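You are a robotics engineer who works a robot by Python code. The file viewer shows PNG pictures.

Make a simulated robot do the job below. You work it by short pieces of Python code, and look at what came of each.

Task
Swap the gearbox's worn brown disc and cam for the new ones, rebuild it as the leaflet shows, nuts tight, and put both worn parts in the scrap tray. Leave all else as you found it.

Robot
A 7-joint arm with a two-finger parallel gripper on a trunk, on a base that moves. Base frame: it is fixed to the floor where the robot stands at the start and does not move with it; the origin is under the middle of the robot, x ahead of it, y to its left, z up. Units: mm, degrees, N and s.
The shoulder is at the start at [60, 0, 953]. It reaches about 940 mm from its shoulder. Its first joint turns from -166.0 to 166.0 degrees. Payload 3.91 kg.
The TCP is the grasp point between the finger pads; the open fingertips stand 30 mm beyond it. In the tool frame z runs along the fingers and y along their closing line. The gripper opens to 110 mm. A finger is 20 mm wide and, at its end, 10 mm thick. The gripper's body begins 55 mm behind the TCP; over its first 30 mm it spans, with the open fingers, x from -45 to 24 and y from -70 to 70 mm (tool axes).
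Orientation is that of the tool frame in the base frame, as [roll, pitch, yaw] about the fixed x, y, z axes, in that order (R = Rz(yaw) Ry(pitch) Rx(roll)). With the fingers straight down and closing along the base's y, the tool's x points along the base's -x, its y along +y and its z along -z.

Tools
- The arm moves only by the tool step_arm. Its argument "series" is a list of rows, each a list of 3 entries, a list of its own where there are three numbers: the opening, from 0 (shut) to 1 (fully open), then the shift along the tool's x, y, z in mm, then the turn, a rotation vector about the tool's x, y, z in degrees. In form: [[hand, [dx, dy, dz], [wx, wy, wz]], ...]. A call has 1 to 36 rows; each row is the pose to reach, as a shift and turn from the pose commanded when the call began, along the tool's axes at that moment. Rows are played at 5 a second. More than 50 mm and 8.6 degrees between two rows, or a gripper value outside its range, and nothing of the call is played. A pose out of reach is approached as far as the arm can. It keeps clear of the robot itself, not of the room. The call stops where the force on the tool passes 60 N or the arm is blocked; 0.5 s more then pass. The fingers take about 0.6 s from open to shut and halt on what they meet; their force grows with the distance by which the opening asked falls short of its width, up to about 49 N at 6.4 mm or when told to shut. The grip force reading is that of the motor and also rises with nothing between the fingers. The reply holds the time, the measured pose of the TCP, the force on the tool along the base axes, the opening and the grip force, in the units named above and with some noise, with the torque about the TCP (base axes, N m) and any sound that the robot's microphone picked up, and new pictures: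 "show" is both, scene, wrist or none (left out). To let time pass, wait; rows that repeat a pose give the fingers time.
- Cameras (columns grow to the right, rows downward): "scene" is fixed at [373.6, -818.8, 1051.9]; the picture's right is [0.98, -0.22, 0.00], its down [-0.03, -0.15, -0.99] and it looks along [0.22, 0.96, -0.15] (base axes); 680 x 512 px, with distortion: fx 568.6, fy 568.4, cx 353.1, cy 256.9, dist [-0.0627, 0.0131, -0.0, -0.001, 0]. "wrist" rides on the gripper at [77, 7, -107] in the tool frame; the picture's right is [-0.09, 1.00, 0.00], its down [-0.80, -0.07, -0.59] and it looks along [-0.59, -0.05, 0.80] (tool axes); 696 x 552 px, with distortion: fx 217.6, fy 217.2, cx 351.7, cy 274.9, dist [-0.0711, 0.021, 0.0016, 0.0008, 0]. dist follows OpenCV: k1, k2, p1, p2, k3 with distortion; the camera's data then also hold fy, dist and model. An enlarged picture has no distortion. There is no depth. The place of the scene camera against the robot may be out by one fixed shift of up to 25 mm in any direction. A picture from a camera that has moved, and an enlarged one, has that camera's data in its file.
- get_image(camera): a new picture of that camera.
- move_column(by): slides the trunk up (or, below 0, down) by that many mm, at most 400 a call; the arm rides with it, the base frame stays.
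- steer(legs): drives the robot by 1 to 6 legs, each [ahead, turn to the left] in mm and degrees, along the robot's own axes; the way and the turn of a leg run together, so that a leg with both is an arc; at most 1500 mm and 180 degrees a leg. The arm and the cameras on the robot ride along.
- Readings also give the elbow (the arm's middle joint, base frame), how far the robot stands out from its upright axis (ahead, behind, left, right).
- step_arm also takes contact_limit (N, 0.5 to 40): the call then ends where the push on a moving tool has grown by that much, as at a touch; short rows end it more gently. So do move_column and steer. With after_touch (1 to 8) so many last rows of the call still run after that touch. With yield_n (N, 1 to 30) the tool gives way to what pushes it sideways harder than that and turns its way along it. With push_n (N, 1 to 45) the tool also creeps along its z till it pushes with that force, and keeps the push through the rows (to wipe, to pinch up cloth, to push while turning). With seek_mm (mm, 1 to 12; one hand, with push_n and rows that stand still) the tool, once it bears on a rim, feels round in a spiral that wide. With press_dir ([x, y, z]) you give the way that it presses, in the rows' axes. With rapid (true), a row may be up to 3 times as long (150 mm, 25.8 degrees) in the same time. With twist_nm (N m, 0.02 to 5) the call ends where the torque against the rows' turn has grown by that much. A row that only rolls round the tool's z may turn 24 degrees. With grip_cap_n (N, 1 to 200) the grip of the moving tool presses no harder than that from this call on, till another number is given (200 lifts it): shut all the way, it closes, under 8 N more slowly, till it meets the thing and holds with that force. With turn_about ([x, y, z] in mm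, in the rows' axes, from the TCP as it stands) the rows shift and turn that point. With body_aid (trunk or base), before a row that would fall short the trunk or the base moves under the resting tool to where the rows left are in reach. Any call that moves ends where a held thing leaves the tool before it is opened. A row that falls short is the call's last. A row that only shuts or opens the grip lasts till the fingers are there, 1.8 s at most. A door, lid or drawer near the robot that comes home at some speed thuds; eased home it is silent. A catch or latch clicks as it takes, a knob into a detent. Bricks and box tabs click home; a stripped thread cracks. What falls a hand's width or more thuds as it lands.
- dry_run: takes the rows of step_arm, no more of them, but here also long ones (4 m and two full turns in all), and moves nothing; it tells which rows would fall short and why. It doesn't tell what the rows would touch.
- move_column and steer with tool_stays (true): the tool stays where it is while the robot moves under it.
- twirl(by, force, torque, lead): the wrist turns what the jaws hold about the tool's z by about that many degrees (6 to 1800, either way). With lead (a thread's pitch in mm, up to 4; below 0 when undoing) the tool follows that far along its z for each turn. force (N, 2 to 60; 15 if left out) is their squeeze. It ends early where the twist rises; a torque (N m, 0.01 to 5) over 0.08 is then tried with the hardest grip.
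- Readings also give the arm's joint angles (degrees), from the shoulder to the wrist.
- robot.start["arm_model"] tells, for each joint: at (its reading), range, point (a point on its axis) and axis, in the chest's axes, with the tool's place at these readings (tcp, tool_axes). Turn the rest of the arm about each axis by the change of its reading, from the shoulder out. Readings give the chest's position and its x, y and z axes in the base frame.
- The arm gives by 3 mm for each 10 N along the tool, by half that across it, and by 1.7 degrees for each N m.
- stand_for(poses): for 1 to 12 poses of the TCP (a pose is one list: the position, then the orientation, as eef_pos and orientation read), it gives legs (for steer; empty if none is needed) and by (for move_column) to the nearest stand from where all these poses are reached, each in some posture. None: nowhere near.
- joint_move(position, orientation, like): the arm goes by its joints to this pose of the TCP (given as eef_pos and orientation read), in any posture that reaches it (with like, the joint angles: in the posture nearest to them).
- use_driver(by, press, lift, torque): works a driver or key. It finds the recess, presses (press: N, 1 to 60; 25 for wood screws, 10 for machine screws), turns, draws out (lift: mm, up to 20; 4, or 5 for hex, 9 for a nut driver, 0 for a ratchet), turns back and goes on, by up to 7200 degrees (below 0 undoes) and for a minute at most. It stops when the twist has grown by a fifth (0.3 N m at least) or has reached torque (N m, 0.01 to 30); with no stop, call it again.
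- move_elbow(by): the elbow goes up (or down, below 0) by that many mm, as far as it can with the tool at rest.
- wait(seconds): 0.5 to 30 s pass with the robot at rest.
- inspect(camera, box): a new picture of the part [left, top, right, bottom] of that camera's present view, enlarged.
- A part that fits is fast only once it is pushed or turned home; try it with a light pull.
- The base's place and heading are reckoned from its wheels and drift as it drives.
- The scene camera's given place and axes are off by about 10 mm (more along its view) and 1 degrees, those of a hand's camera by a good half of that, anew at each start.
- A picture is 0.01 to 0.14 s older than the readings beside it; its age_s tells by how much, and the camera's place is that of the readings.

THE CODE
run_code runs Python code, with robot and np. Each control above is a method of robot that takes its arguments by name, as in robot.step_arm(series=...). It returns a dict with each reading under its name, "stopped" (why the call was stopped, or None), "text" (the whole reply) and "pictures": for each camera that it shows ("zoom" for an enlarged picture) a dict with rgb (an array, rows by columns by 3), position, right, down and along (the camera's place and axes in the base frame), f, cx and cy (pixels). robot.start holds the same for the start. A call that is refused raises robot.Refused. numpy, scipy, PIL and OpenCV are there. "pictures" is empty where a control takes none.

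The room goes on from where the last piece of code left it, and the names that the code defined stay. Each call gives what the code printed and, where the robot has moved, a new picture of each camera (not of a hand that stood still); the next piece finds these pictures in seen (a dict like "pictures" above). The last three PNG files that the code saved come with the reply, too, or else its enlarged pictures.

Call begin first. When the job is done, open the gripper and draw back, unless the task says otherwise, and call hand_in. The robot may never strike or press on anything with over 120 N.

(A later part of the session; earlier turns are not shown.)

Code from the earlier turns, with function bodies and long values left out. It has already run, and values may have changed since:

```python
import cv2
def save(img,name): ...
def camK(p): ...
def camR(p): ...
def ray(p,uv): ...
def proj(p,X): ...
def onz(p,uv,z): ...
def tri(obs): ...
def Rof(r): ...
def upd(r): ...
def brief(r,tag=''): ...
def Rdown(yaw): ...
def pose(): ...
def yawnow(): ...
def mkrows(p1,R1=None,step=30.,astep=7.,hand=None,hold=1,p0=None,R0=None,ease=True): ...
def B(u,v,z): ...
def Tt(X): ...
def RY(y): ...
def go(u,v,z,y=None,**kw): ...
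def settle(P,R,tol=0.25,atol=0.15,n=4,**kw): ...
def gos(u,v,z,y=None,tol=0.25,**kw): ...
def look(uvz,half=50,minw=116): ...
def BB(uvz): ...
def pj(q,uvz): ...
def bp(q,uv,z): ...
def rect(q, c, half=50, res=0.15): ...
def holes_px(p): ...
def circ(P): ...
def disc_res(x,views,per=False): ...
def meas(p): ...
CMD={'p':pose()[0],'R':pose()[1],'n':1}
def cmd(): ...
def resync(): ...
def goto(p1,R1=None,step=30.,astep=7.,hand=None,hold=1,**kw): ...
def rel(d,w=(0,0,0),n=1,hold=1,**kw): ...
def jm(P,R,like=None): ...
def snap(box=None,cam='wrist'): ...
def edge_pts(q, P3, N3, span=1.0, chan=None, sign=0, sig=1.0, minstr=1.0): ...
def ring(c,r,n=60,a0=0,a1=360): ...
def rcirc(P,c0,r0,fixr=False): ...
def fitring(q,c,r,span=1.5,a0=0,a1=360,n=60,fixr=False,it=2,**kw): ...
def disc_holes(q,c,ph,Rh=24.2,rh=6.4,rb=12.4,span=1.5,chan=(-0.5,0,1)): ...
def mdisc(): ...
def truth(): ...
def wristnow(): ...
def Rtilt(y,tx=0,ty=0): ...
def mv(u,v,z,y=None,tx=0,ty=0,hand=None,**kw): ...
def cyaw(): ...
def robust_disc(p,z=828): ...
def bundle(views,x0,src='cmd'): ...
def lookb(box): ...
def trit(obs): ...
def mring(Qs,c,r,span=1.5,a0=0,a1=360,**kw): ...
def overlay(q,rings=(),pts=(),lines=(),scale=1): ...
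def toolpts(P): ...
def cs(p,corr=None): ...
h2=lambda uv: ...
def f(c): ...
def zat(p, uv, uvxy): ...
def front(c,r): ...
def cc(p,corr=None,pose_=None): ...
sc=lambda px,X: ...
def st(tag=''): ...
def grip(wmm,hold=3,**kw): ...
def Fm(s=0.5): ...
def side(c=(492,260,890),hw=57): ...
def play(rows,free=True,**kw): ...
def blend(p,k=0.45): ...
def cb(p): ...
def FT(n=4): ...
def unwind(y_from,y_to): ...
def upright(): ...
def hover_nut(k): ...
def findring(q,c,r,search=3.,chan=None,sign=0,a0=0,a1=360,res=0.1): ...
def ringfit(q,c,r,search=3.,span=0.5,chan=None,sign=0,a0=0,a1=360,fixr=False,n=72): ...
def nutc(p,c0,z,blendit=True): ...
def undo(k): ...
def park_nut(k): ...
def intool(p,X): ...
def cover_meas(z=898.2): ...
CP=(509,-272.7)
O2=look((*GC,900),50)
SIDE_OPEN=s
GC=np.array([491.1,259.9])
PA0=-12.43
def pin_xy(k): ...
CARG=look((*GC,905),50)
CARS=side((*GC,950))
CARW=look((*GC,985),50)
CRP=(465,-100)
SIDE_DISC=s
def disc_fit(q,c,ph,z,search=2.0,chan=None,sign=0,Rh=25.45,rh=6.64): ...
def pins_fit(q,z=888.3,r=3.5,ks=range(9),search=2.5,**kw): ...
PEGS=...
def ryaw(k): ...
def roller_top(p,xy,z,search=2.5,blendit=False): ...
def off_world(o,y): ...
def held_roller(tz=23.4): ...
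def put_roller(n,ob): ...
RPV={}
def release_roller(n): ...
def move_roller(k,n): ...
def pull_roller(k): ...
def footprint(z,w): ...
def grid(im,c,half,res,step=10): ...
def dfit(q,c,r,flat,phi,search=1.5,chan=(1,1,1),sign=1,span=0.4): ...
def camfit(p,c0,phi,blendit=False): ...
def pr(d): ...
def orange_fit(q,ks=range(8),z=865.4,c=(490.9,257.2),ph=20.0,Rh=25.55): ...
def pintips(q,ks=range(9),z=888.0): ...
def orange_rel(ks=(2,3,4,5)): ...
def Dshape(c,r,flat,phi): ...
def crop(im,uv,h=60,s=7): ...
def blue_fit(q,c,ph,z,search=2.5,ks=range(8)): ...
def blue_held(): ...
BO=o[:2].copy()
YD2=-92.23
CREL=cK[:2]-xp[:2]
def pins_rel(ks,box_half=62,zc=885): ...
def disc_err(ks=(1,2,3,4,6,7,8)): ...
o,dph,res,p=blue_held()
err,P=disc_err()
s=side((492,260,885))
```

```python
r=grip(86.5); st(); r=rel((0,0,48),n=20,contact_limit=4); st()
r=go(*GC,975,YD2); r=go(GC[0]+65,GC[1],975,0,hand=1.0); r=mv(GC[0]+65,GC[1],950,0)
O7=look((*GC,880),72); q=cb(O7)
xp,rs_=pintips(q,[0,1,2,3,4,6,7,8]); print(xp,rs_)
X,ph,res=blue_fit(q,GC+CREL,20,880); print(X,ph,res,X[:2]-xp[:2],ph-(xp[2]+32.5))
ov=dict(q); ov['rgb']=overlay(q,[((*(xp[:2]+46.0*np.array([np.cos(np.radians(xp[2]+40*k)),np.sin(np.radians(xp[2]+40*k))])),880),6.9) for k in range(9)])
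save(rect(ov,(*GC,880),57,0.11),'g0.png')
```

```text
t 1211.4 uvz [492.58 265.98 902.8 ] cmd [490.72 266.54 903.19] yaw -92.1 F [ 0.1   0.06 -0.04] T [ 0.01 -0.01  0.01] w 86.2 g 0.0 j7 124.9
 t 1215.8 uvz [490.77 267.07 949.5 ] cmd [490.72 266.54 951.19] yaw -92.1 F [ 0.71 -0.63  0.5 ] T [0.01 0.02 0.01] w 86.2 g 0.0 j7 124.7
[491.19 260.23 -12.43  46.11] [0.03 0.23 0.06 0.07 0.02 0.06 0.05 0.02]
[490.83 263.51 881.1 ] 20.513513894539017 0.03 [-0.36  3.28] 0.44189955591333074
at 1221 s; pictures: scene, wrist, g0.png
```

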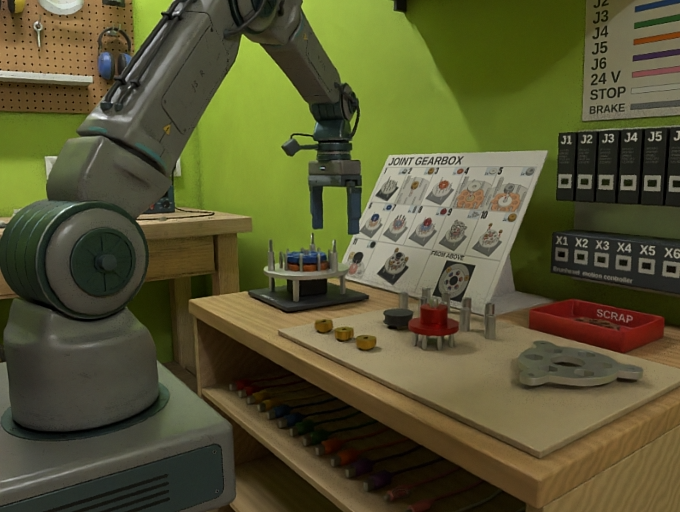

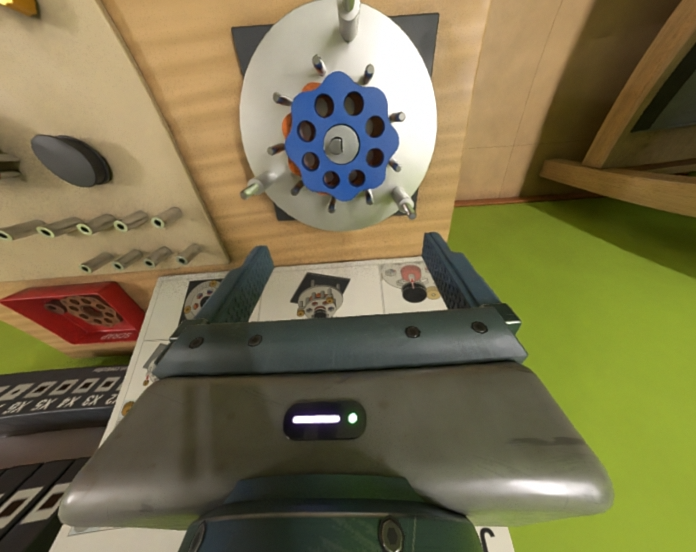

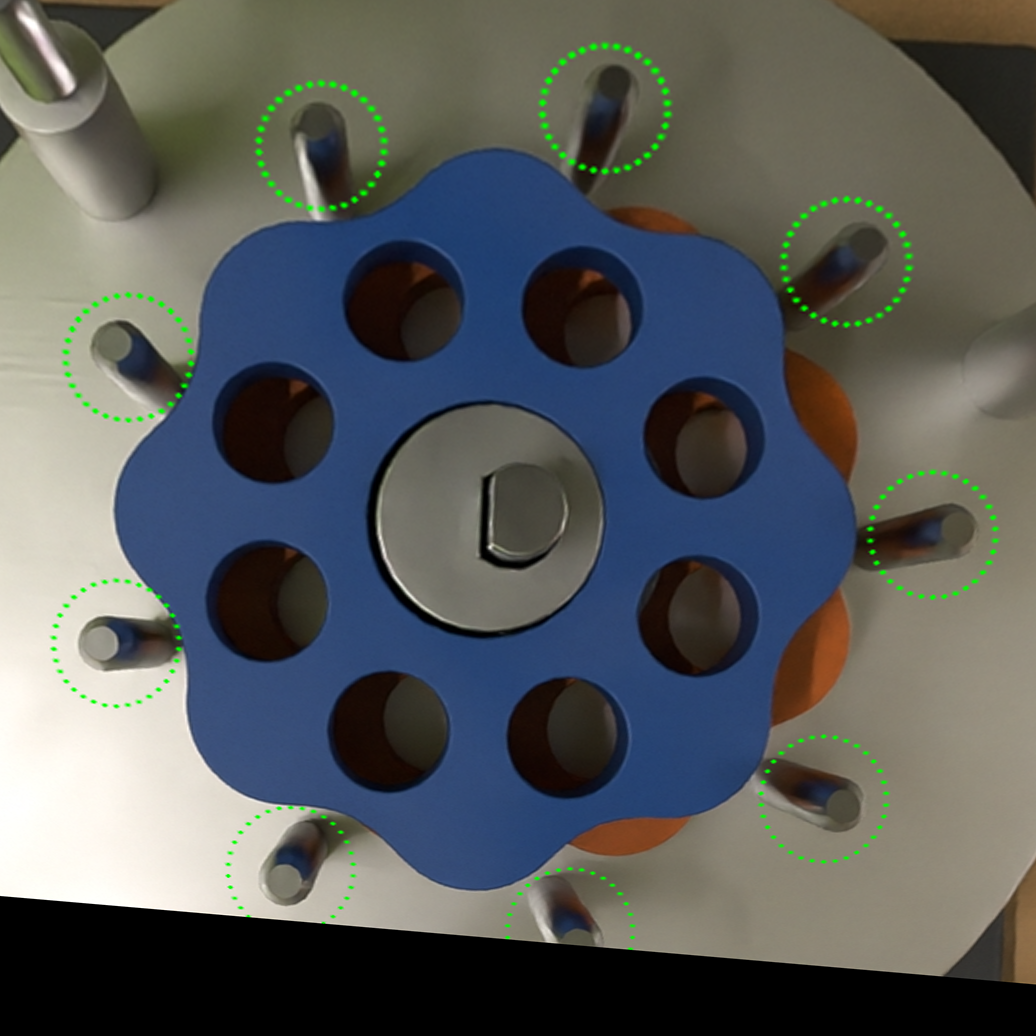

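```python
def take_roller(n):
    xy=np.array(RPV[n][:2])*0.5+np.array(PEGS[n])*0.5
    r=go(*xy,985,0,hand=22/110); r=mv(*xy,877,0,step=20)
    p=look((*xy,839),20); c,rr,m=roller_top(p,xy,839); o=intool(p,c); print('take',n,c,rr.round(2),o)
    assert np.linalg.norm(o[:2])<2.5 and abs(rr-3.5)<0.3
    t=xy+0.5*(c[:2]-xy)
    r=go(*t,863.0,0,step=2.5,contact_limit=4)
    if r['stopped']: st('early'); return None
    r=grip(0,hold=4,grip_cap_n=30)
    assert 10<r['width']<15
    r=rel((0,0,12),n=6,contact_limit=7)
    if r['stopped']: st('lift'); return None
    r=go(*t,985,0,step=25)
    o,rr,m,p,ob=held_roller(24.0)
    return (o+ob)/2 if np.linalg.norm((o-ob)[:2])<1.5 else o
def fit_roller(k,o):
    y=ryaw(k); a=np.radians(PA0+40*k); out=np.array([np.cos(a),np.sin(a)])
    xy=pin_xy(k)+0.35*out-off_world(o,y)
    r=go(*xy,985,y,step=25); r=mv(*xy,950,y,step=10)
    for it in range(7):
        r=goto(BB((*Tt(CMD['p'])[:2],908)),step=1.5,contact_limit=3.5); F=Fm(); z=Tt(pose()[0])[2]
        print('   stop z %.1f'%z,'F',F,'cmd',Tt(CMD['p']))
        if z<915: return True
        if z>941.5: d=np.array([(1,0),(-2,0),(1,1),(0,-2),(0,1),(0,0),(0,0)][it])*1.0
        else: d=0.35*out+np.clip(F[:2]/7,-0.5,0.5)
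        r=rel((*d,2.0))
    return False
def back_roller(n,k):
    o=take_roller(n)
    if o is None: return False
    if not fit_roller(k,o): return False
    r=rel((0,0,0.6)); r=grip(21); r=rel((0,0,14),n=5,contact_limit=4)
    if r['stopped']: st(); return False
    p=look((*pin_xy(k),888.3),20); c,rr,m=roller_top(p,pin_xy(k),888.3,blendit=True); print('   placed',k,c[:2]-pin_xy(k),rr.round(2))
    r=rel((0,0,58),n=3); return True
print(back_roller(5,3)); s=side((492,260,885))
```

```text
take 5 [545.97  51.33 839.  ] 3.5 [-0.46 -0.45 38.  ]
   top [ 0.74  0.18 24.  ] R 6.42 bottom [ 1.16  0.36 56.  ] 0.062
STOP stopped in row 14: the force on the tool changed by as much as was asked; the commanded pose now lies on the row's line, as far along as the tool got
   stop z 933.1 F [-0.48 -0.24  0.56] cmd [478.06 304.21 933.1 ]
STOP stopped in row 17: the force on the tool changed by as much as was asked; the commanded pose now lies on the row's line, as far along as the tool got
   stop z 912.3 F [ 0.05 -0.57  0.45] cmd [477.89 304.51 912.3 ]
   placed 3 [0.34 0.31] 3.51
True
at 1248 s; pictures: scene, wrist, 967_zoom.png, 978_zoom.png, 980_zoom.png
```

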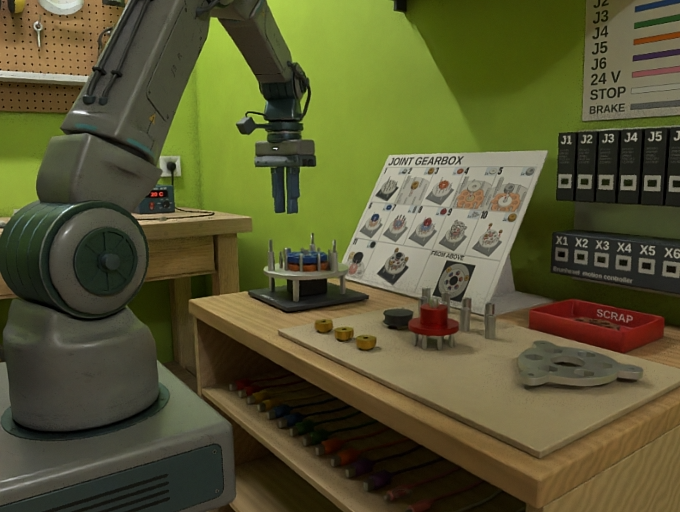

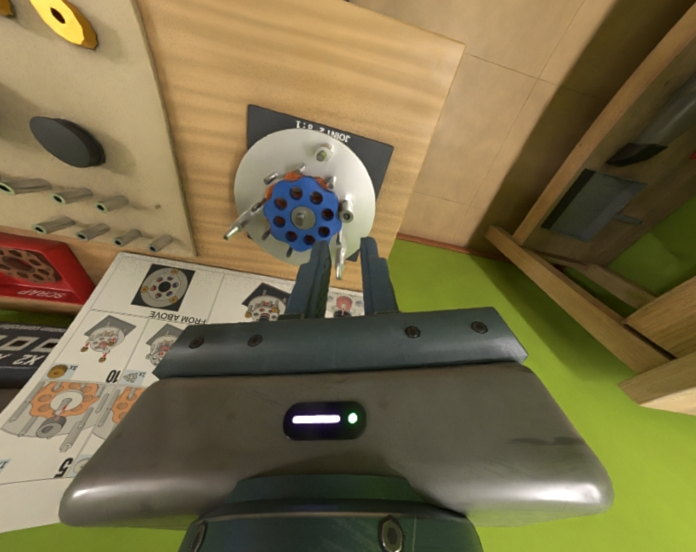

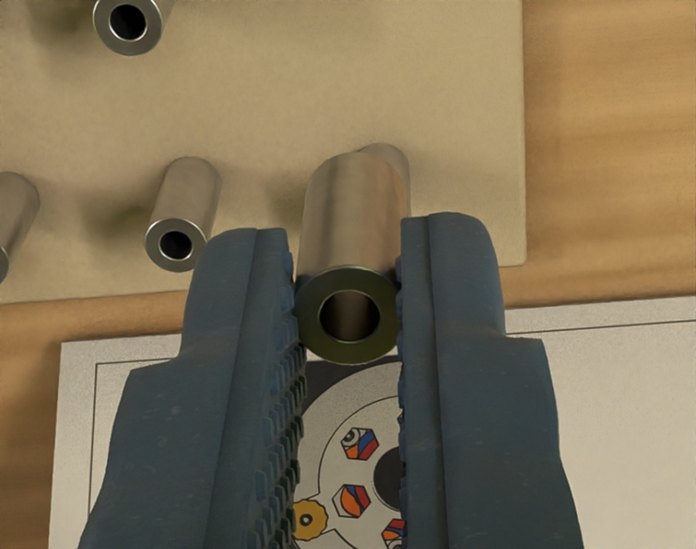

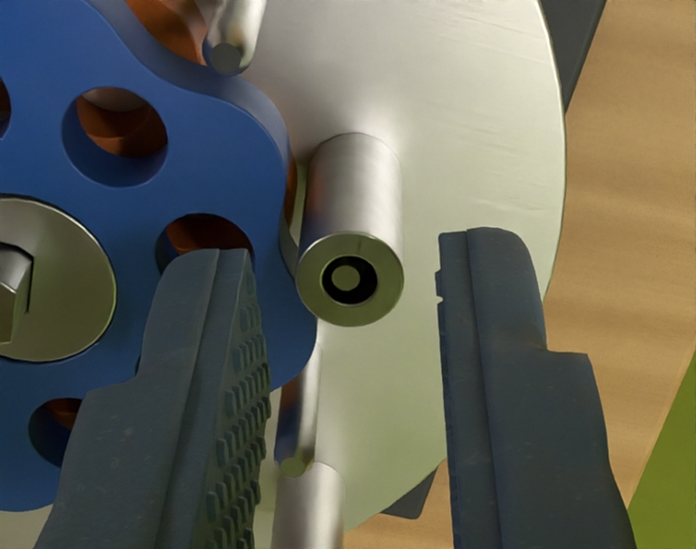

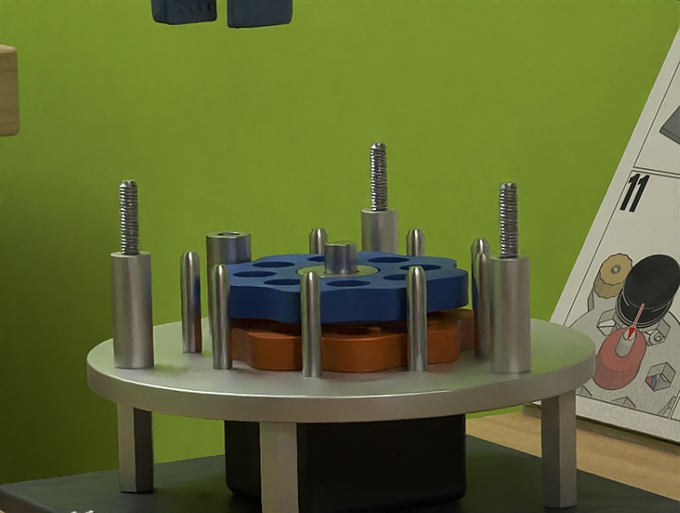

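```python
def held_roller(tz=23.4):
    X=Tt(CMD['p'])-[0,0,tz]; p=look(X-[0,0,10],20); c,rr,m=roller_top(p,X,X[2]); o=intool(p,c)
    q=cc(p); y=cyaw()
    cb_,rb_,mb_=ringfit(q,(c[0],c[1],c[2]-32),6.9,1.5,0.4,a0=y+180-65,a1=y+180+65,fixr=True)
    ob=intool(p,cb_); print('   top',o,'bottom',ob,mb_.round(3))
    return o,rr,m,p,ob
for n,k in [(4,2),(3,4),(2,1),(1,5)]:
    if not back_roller(n,k): print('FAILED',n,k); break
s=side((492,260,885))
```

```text
take 4 [544.99   5.9  839.  ] 3.48 [ 0.59 -0.87 38.  ]
   top [-0.79  0.13 24.  ] bottom [-0.75  0.04 56.  ] 0.044
STOP stopped in row 28: the force on the tool changed by as much as was asked; the commanded pose now lies on the row's line, as far along as the tool got
   stop z 912.5 F [-0.02 -0.86  0.77] cmd [508.08 303.05 912.5 ]
   placed 2 [0.43 0.59] 3.51
take 3 [544.25 -37.78 839.  ] 3.48 [ 0.68 -0.11 38.  ]
   top [-0.51  0.16 24.  ] bottom [-0.6   0.47 56.  ] 0.042
STOP stopped in row 27: the force on the tool changed by as much as was asked; the commanded pose now lies on the row's line, as far along as the tool got
   stop z 912.9 F [ 0.28 -0.76  0.5 ] cmd [451.86 284.18 912.9 ]
   placed 4 [-0.08  0.69] 3.59
take 2 [544.27 -82.29 839.  ] 3.5 [ 0.74  0.38 38.  ]
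   top [ 0.8  0.2 24. ] bottom [ 0.55  0.17 56.  ] 0.043
STOP stopped in row 27: the force on the tool changed by as much as was asked; the commanded pose now lies on the row's line, as far along as the tool got
   stop z 913.0 F [0.46 0.02 0.81] cmd [532.42 280.72 913.  ]
   placed 1 [ 0.24 -0.04] 3.52
take 1 [ 544.32 -127.65  839.  ] 3.49 [ 0.07  0.53 38.  ]
   top [ 0.01  0.15 24.  ] bottom [-0.09  0.37 56.  ] 0.002
STOP stopped in row 26: the force on the tool changed by as much as was asked; the commanded pose now lies on the row's line, as far along as the tool got
   stop z 915.2 F [ 0.9  -0.93 -0.51] cmd [444.79 253.78 915.2 ]
STOP stopped in row 5: the force on the tool changed by as much as was asked; the commanded pose now lies on the row's line, as far along as the tool got
   stop z 912.5 F [ 0.01 -0.55  0.48] cmd [444.57 253.61 912.5 ]
   placed 5 [-0.23  0.05] 3.54
at 1357 s; pictures: scene, wrist, 1044_zoom.png, 1055_zoom.png, 1057_zoom.png
```

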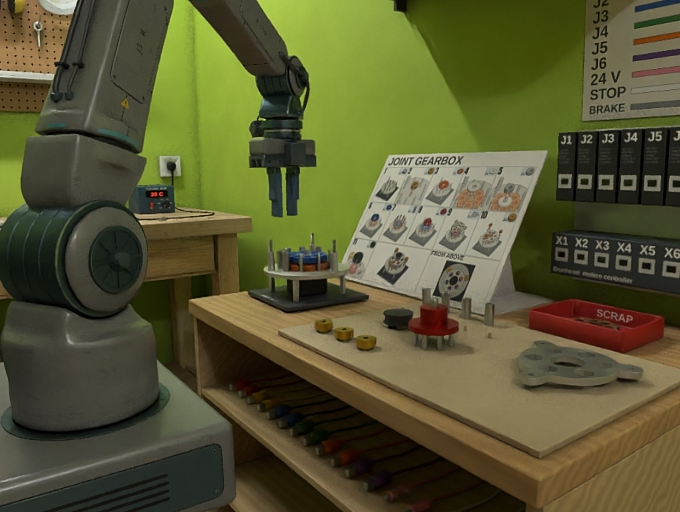

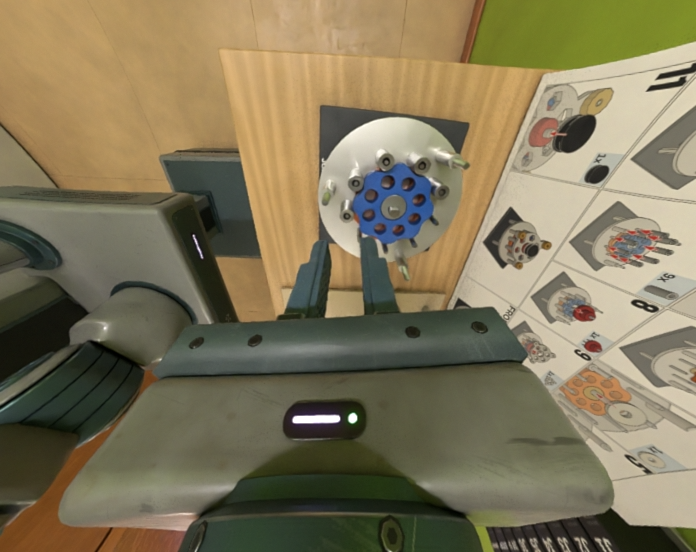

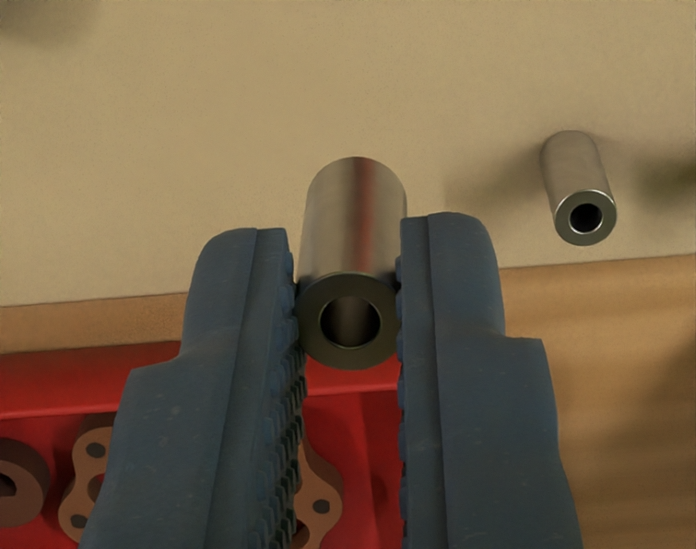

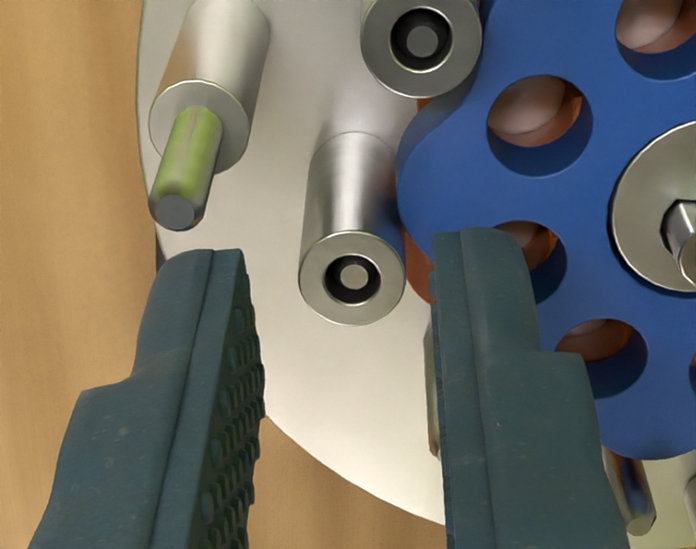

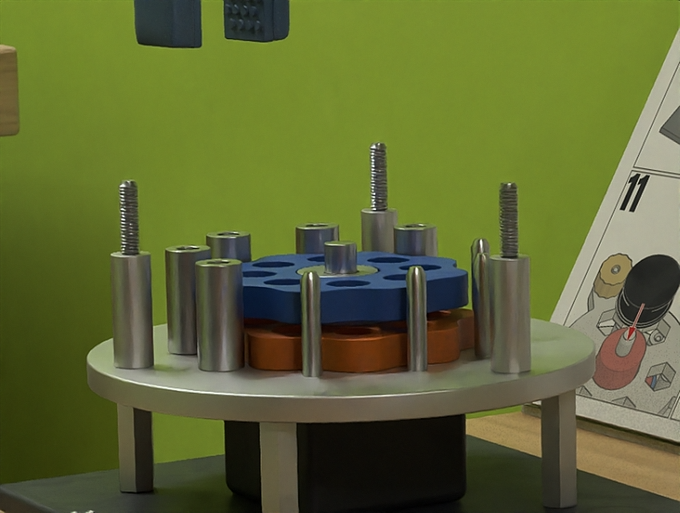

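```python
for n,k in [(6,0),(7,8),(8,6),(9,7)]:
    if not back_roller(n,k): print('FAILED',n,k); break
else:
    r=go(GC[0]+50,GC[1],975,0,hand=1.0); r=mv(GC[0]+50,GC[1],955,0)
    O8=look((*GC,880),78); q=cb(O8)
    xp,rs_=pintips(q); print(xp,rs_)
    X,ph,res=blue_fit(q,GC+CREL,20,880); print(X,ph,res,X[:2]-xp[:2],ph-(xp[2]+32.5))
    save(rect(q,(*GC,880),62,0.125),'g0.png')
s=side((492,260,885)); save(np.vstack([SIDE_DISC['rgb'][130:400],s['rgb'][130:400]]),'g1.png')
```

```text
take 6 [595.06 -83.96 839.  ] 3.51 [-0.06 -1.02 38.  ]
   top [-0.08  0.27 24.  ] bottom [-0.29 -0.01 56.  ] 0.002
STOP stopped in row 27: the force on the tool changed by as much as was asked; the commanded pose now lies on the row's line, as far along as the tool got
   stop z 913.4 F [-0.14 -0.19  0.37] cmd [536.55 249.69 913.4 ]
   placed 0 [-0.53  0.42] 3.68
take 7 [595.1  -37.71 839.  ] 3.49 [-0.17  0.37 38.  ]
   top [-0.18  0.18 24.  ] bottom [-0.32  0.1  56.  ] 0.008
STOP stopped in row 27: the force on the tool changed by as much as was asked; the commanded pose now lies on the row's line, as far along as the tool got
   stop z 913.0 F [-0.94  0.37  0.72] cmd [519.31 222.82 913.5 ]
   placed 8 [ 0.33 -0.54] 3.52
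take 8 [595.21   7.19 839.  ] 3.5 [ 0.08  0.45 38.  ]
   top [-0.36  0.1  24.  ] bottom [-0.36  0.33 56.  ] 0.037
STOP stopped in row 27: the force on the tool changed by as much as was asked; the commanded pose now lies on the row's line, as far along as the tool got
   stop z 912.0 F [ 0.08 -0.23  0.4 ] cmd [459.35 225.7  912.  ]
   placed 6 [0.04 0.6 ] 3.51
take 9 [595.68  52.41 839.  ] 3.48 [-0.19  0.13 38.  ]
   top [-0.49  0.14 24.  ] bottom [-0.52 -0.02 56.  ] 0.051
STOP stopped in row 28: the force on the tool changed by as much as was asked; the commanded pose now lies on the row's line, as far along as the tool got
   stop z 911.4 F [-0.36  0.02  0.78] cmd [488.62 213.46 911.4 ]
   placed 7 [0.24 0.7 ] 3.5
[491.54 260.18 -12.54  45.99] [0.04 0.01 0.04 0.03 0.01 0.04 0.05 0.03 0.07]
[491.67 261.88 880.74] 20.493144944955112 0.03 [0.13 1.7 ] 0.5284749469399088
at 1461 s; pictures: scene, wrist, g0.png, g1.png
```

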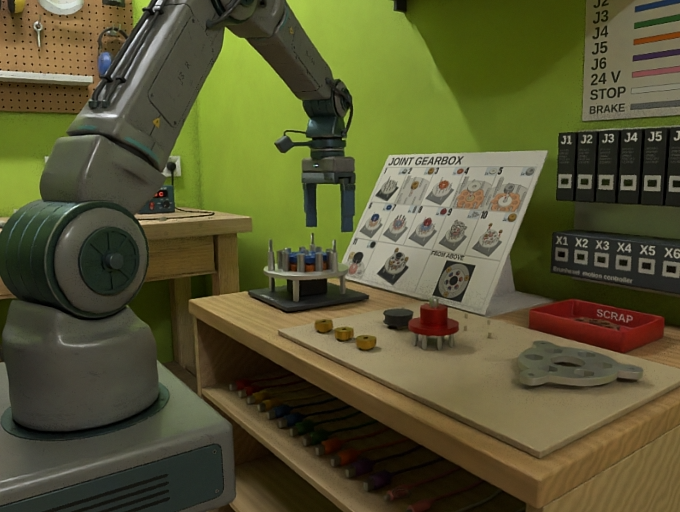

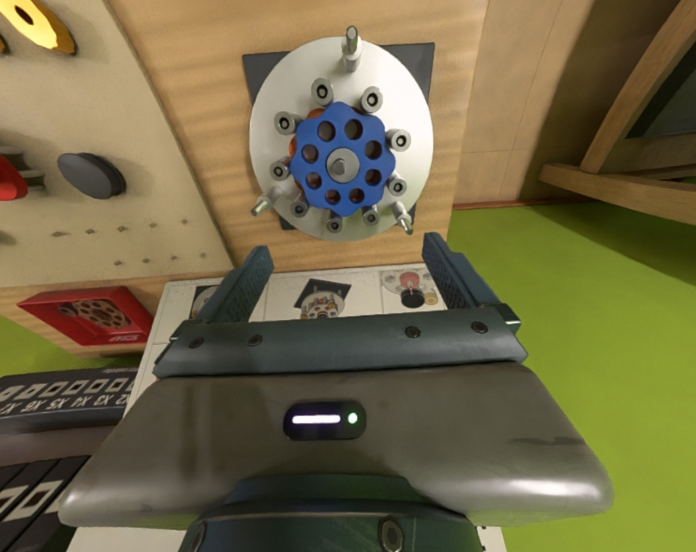

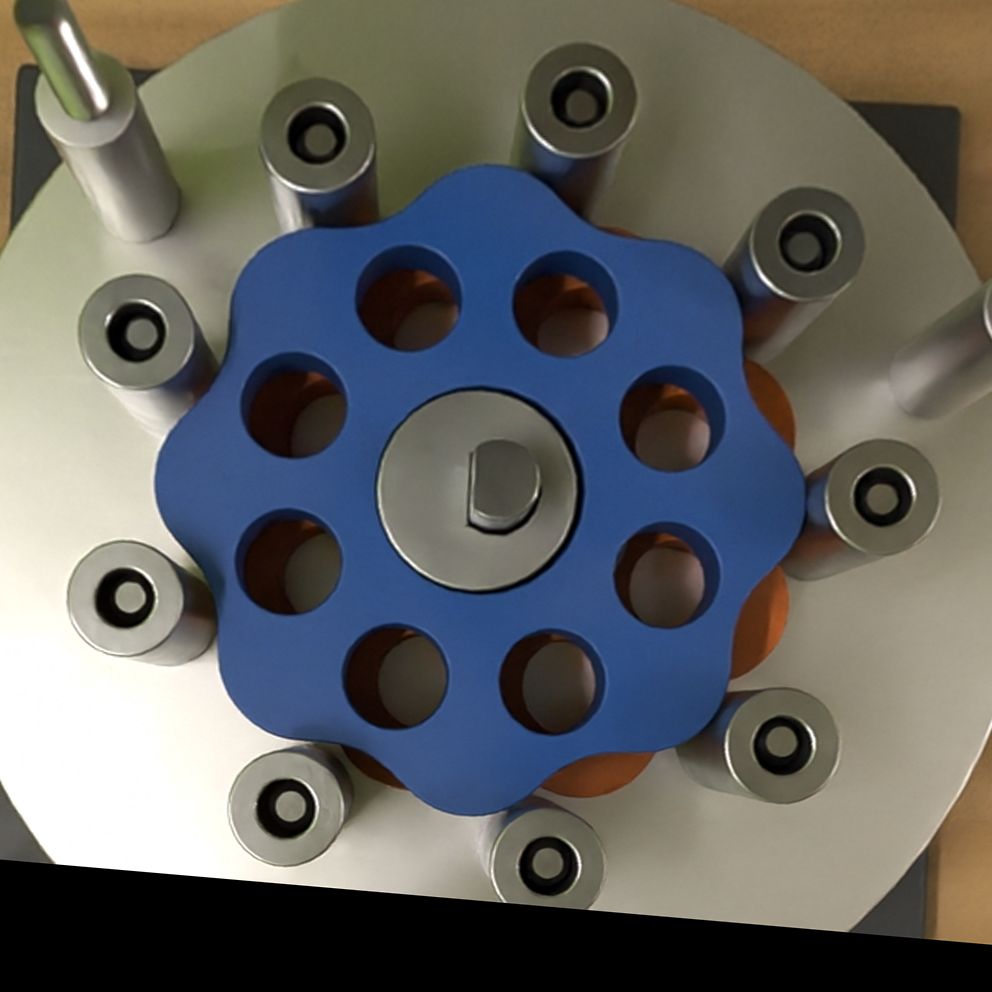

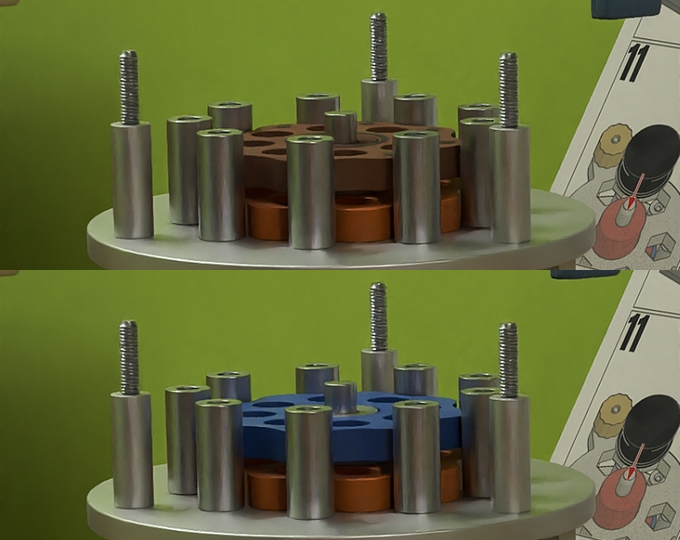

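```python
def boss(p,c0,z):
    c,rr,m=ringfit(cc(p),(c0[0],c0[1],z),17.5,2.5,0.5); return c,rr,m
c,rr,m=boss(CARG,GC,909.6); print('teach',intool(CARG,c),rr)
r=go(480,0,990,0,hand=48/110); r=go(*CRP,950,0); r=mv(*CRP,905,0,step=15)
p=look((*CRP,857),40); c,rr,m=boss(p,CRP,857.4); print(c,rr,intool(p,c))
t=0.5*(c[:2]+np.array(CRP)+[0.5,0])-[0.3,0]
r=go(*t,872,0,step=2.5,contact_limit=4); st('down')
r=grip(0,hold=4,grip_cap_n=35); st('grip')
r=rel((0,0,20),n=5,contact_limit=8); r=go(*t,1000,0,step=20); r=go(*GC,1000,0,step=20); r=mv(*GC,1000,0)
p=look((*GC,985),50); c,rr,m=boss(p,GC,985.6); print('now',intool(p,c),rr); CO_=intool(p,c)
c,rr,m=boss(CARW,GC,985.6); print('then',intool(CARW,c),rr)
s=side((*GC,950)); save(np.vstack([cv2.resize(x['rgb'][130:330,200:480],None,fx=3,fy=3,interpolation=cv2.INTER_CUBIC) for x in (CARS,s)]),'g0.png')
```

```text
teach [-0.55  0.03 14.4 ] 17.444067787351994
[466.01 -99.92 857.4 ] 17.472641303174704 [-1.01  0.08 47.6 ]
down t 1468.8 uvz [ 465.04 -100.39  871.7 ] cmd [465.45 -99.96 872.  ] yaw 0.1 F [0.06 0.41 0.  ] T [-0.01 -0.02 -0.01] w 48.0 g 0.0 j7 -15.7
grip t 1470.2 uvz [ 465.04 -100.39  871.6 ] cmd [465.45 -99.96 872.  ] yaw 0.1 F [-0.06 -0.09  0.33] T [-0.04  0.02  0.02] w 34.5 g 31.7 j7 -15.7
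now [-0.37  0.04 14.4 ] 17.410681546919715
then [-0.53 -0.03 14.4 ] 17.447755624003403
at 1478 s; pictures: scene, wrist, g0.png
```

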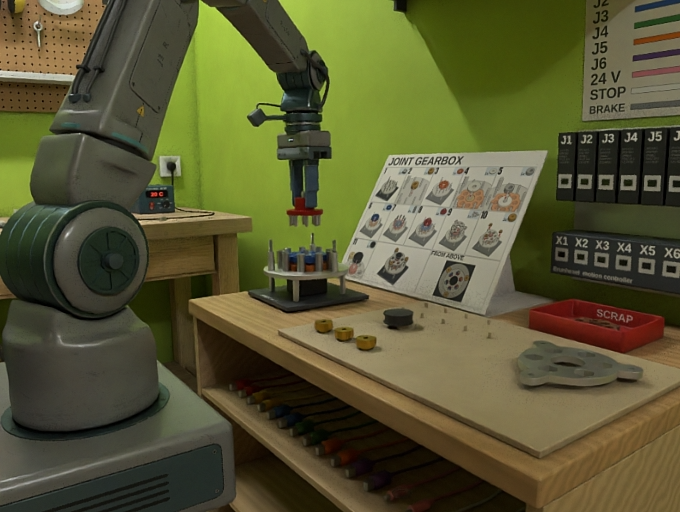

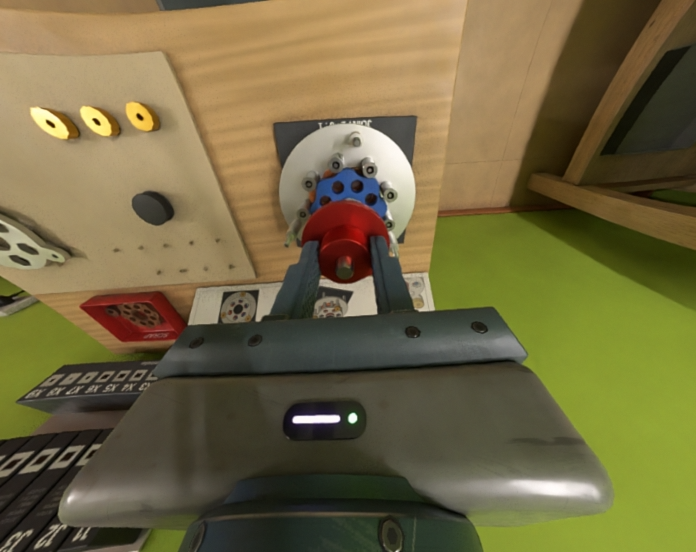

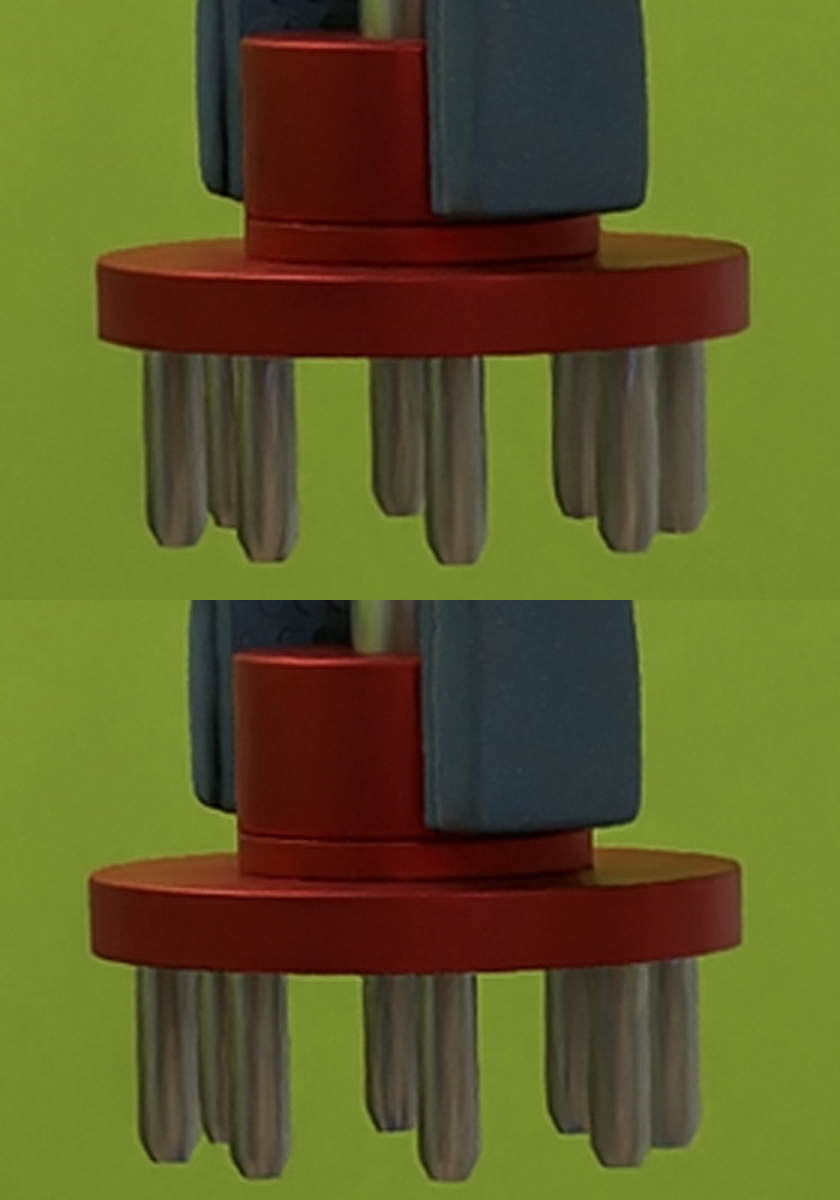

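```python
t=GC+[0.1,0.0]
r=mv(*t,951,0.2,step=10,contact_limit=5); st()
P=look((*GC,890),70); q=cc(P); print(pintips(q,[3,4,5,6]))
r=go(*t,919,0.2,step=1.2,contact_limit=4); st('down'); print(Fm())
s=side((492,260,890)); save(np.vstack([SIDE_OPEN['rgb'][130:420],s['rgb'][130:420]]),'g1.png')
```

```text
t 1480.5 uvz [491.   260.46 951.4 ] cmd [491.2 259.9 951. ] yaw 0.2 F [ 0.14  0.59 -1.8 ] T [ 0.03 -0.03  0.02] w 34.5 g 30.8 j7 35.3
(array([491.16, 260.39, -12.41,  45.98]), array([0.02, 0.02, 0.02, 0.02]))
STOP stopped in row 25: the force on the tool changed by as much as was asked; the commanded pose now lies on the row's line, as far along as the tool got
down t 1486.0 uvz [491.84 259.88 925.  ] cmd [491.2 259.9 925. ] yaw 0.2 F [ 0.17  0.15 -1.6 ] T [0.01 0.02 0.03] w 34.5 g 31.5 j7 35.7
   !! stopped in row 25: the force on the tool changed by as much as was asked; the commanded pose now lies on the row's line, as far along as the tool got
[ 0.2   0.27 -1.38]
at 1486 s; pictures: scene, wrist, g1.png
```

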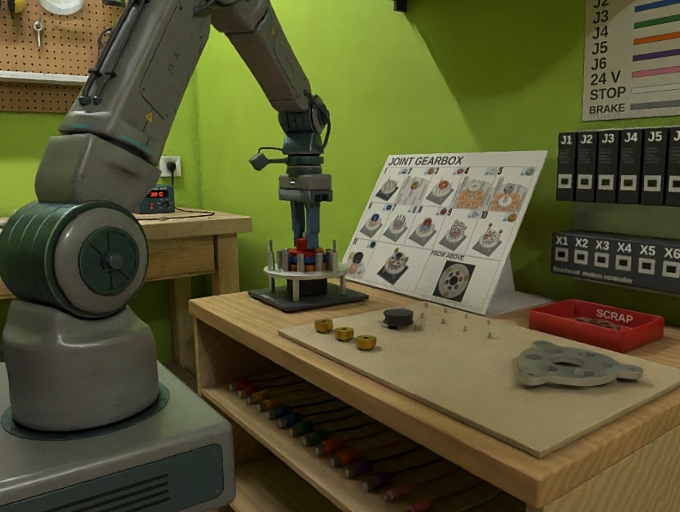

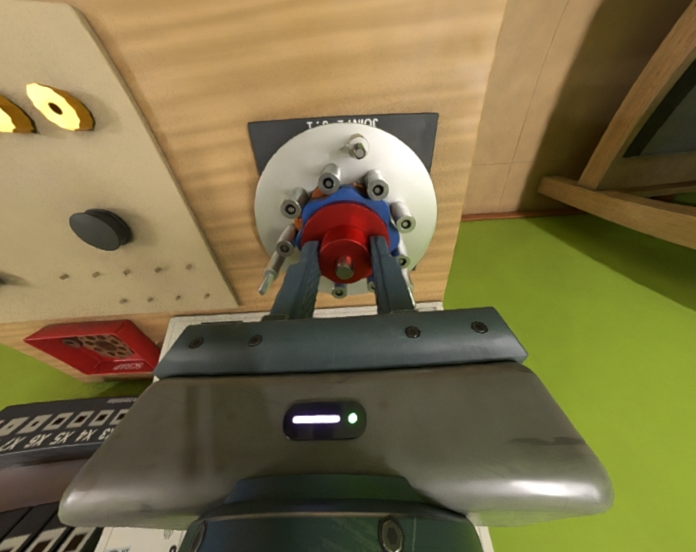

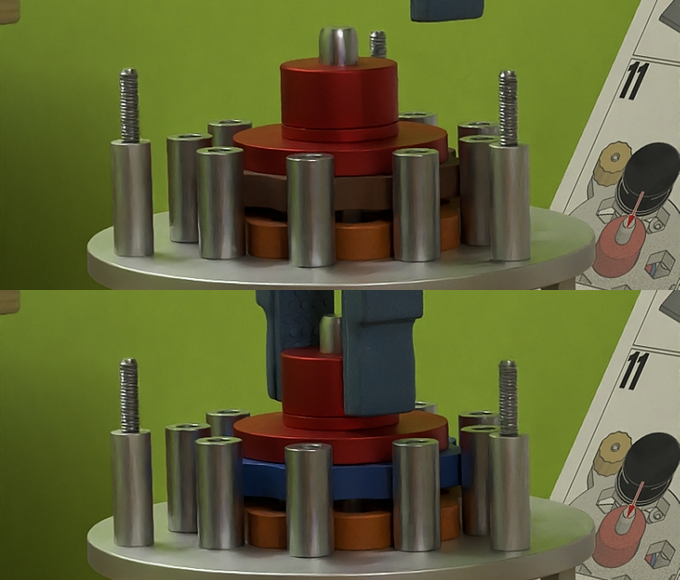

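```python
r=rel((0,0,-1.0),n=2); print(Fm())
r=grip(46); r=rel((0,0,40),n=8,contact_limit=4); r=mv(*GC,960,0,hand=1.0)
s=side((492,260,890)); save(np.hstack([cv2.resize(x['rgb'][140:400,220:460],None,fx=2.8,fy=2.8,interpolation=cv2.INTER_CUBIC) for x in (SIDE_OPEN,s)]),'g1.png')
P=look((*GC,895),70); q=cc(P); xp,_=pintips(q,[0,1,2,3,4,5,6,7,8]); c,rr,m=boss(P,GC,909.6); print(xp,c,rr,c[:2]-xp[:2])
q=cc(O2); print('before',boss(O2,GC,909.6)[0][:2]-pintips(q,[0,1,2,3,7,8,6])[0][:2])
r=go(*GC,990,0); r=go(*CP,930,0,step=25); r=mv(508.3,-272.6,857,0,step=15)
def cover_fit(p,c0,z,y):
    q=cc(p); c,rr,m=ringfit(q,(c0[0],c0[1],z),54.2,2.5,0.6,n=160)
    H=[]
    for a in (180,60,-60):
        a=np.radians(a+y); H.append(ringfit(q,(c[0]+66.15*np.cos(a),c[1]+66.15*np.sin(a),z),3.8,2.5,0.5))
    return c,rr,H
p=look((508.3,-272.6,821),100); c,rr,H=cover_fit(p,(508.3,-272.6),821.5,0); print(c,rr,intool(p,c)); print([(h[0]-c,round(h[1],2),round(h[2],2)) for h in H])
save(overlay(cc(p),[(c,rr)]+[(h[0],h[1]) for h in H],lines=footprint(821.5,110)),'g0.png')
```

```text
[ 0.24  0.03 -0.23]
[490.66 259.4  -12.65  45.88] [491.08 259.1  909.6 ] 17.5579729598408 [ 0.42 -0.3 ]
before [ 0.46 -0.07]
[ 508.66 -272.42  821.5 ] 54.18532778788655 [-0.36  0.18 35.5 ]
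[(array([-66.29,   0.27,   0.  ]), np.float64(3.76), np.float64(0.02)), (array([33.29, 57.37,  0.  ]), np.float64(3.62), np.float64(0.04)), (array([ 32.84, -57.58,   0.  ]), np.float64(3.68), np.float64(0.06))]
at 1499 s; pictures: scene, wrist, g1.png, g0.png
```

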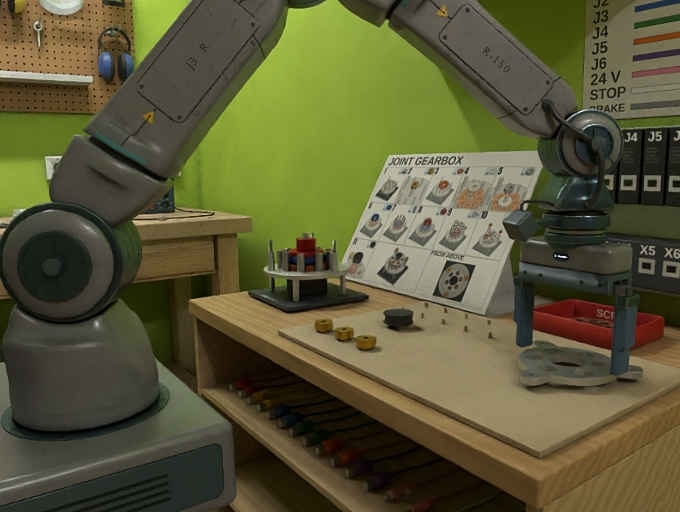

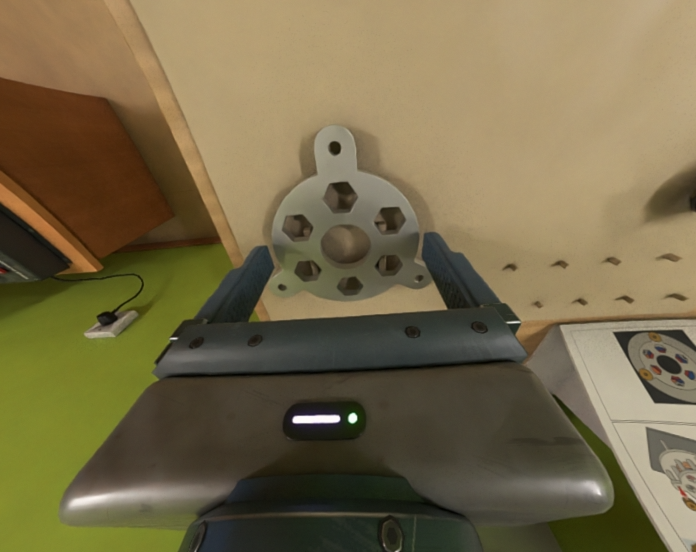

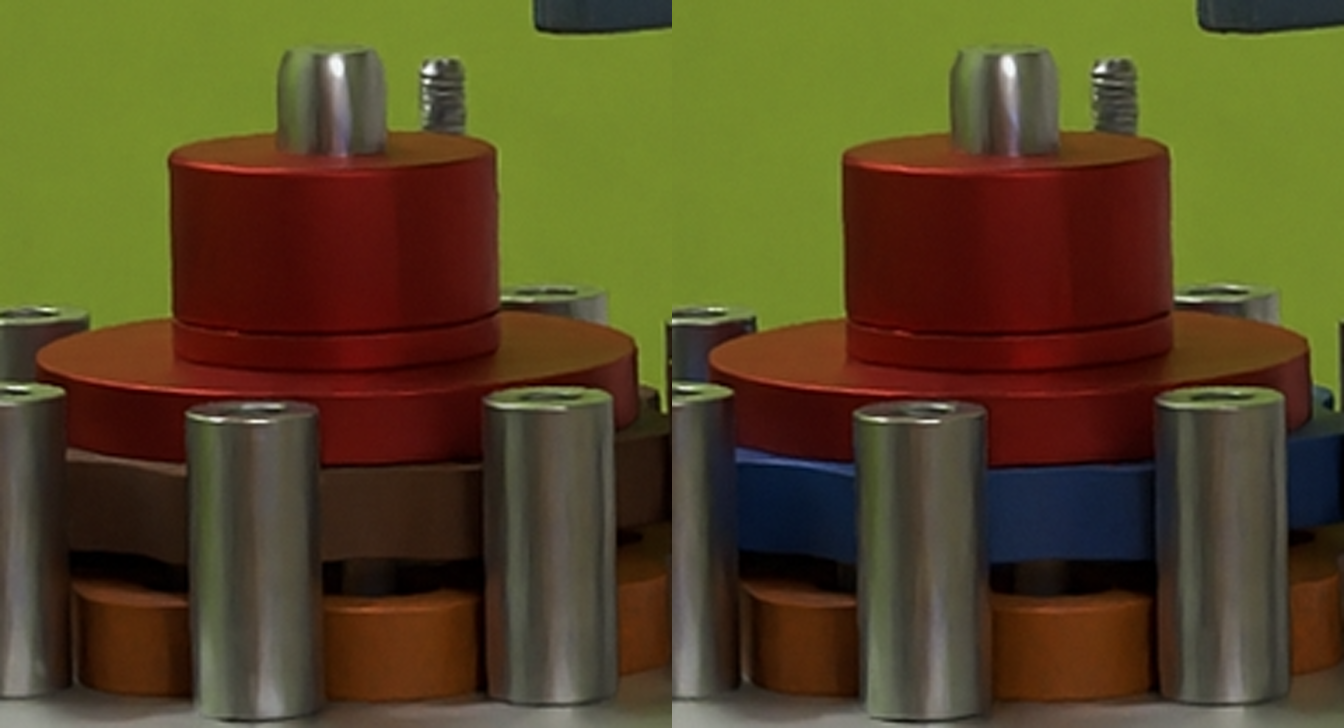

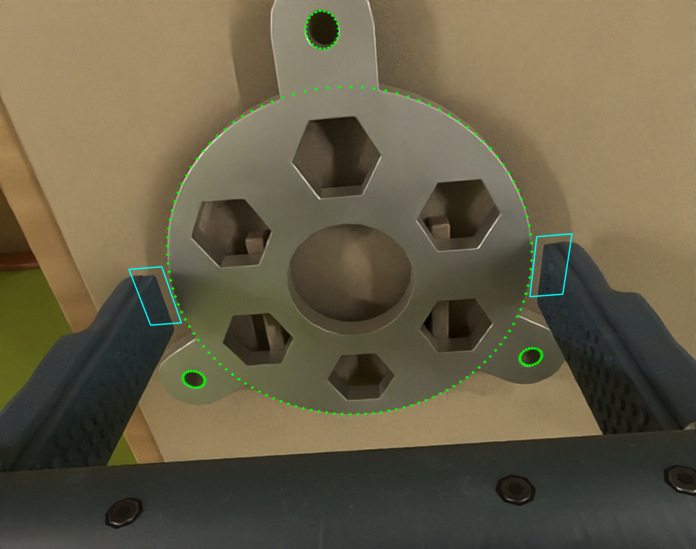

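```python
r=go(508.4,-272.5,853.0,0,step=2,contact_limit=2.5)
for it in range(4):
    p=look((508.3,-272.6,821),85); c,rr,m=ringfit(cc(p),(508.5,-272.5,821.5),54.2,2,0.6,n=160); o=intool(p,c); print(o,rr)
    if abs(o[1]-0.1)<0.3: break
    r=rel((0,0.8*(o[1]-0.1),0))
r=goto(BB((*Tt(CMD['p'])[:2],842.5)),step=1.0,contact_limit=2); st('down')
p=look((508.3,-272.6,821),100); c,rr,H=cover_fit(p,(508.3,-272.6),821.5,0); print(c,rr,intool(p,c))
s=side((*CP,825),80)
```

```text
[ 0.27 -0.42 31.5 ] 53.9670056497284
[ 0.46  0.83 31.5 ] 54.08878590256804
[ 0.97  0.01 31.5 ] 54.082938598912804
down t 1503.8 uvz [ 509.47 -271.88  842.1 ] cmd [ 508.4  -272.33  842.5 ] yaw 0.2 F [0.52 0.97 0.1 ] T [ 0.   -0.02 -0.02] w 109.9 g 0.1 j7 -34.7
[ 507.72 -273.07  821.5 ] 53.98603777007882 [ 0.68 -0.73 21.  ]
at 1504 s; pictures: scene, wrist, 1174_zoom.png, 1176_zoom.png, 1177_zoom.png
```

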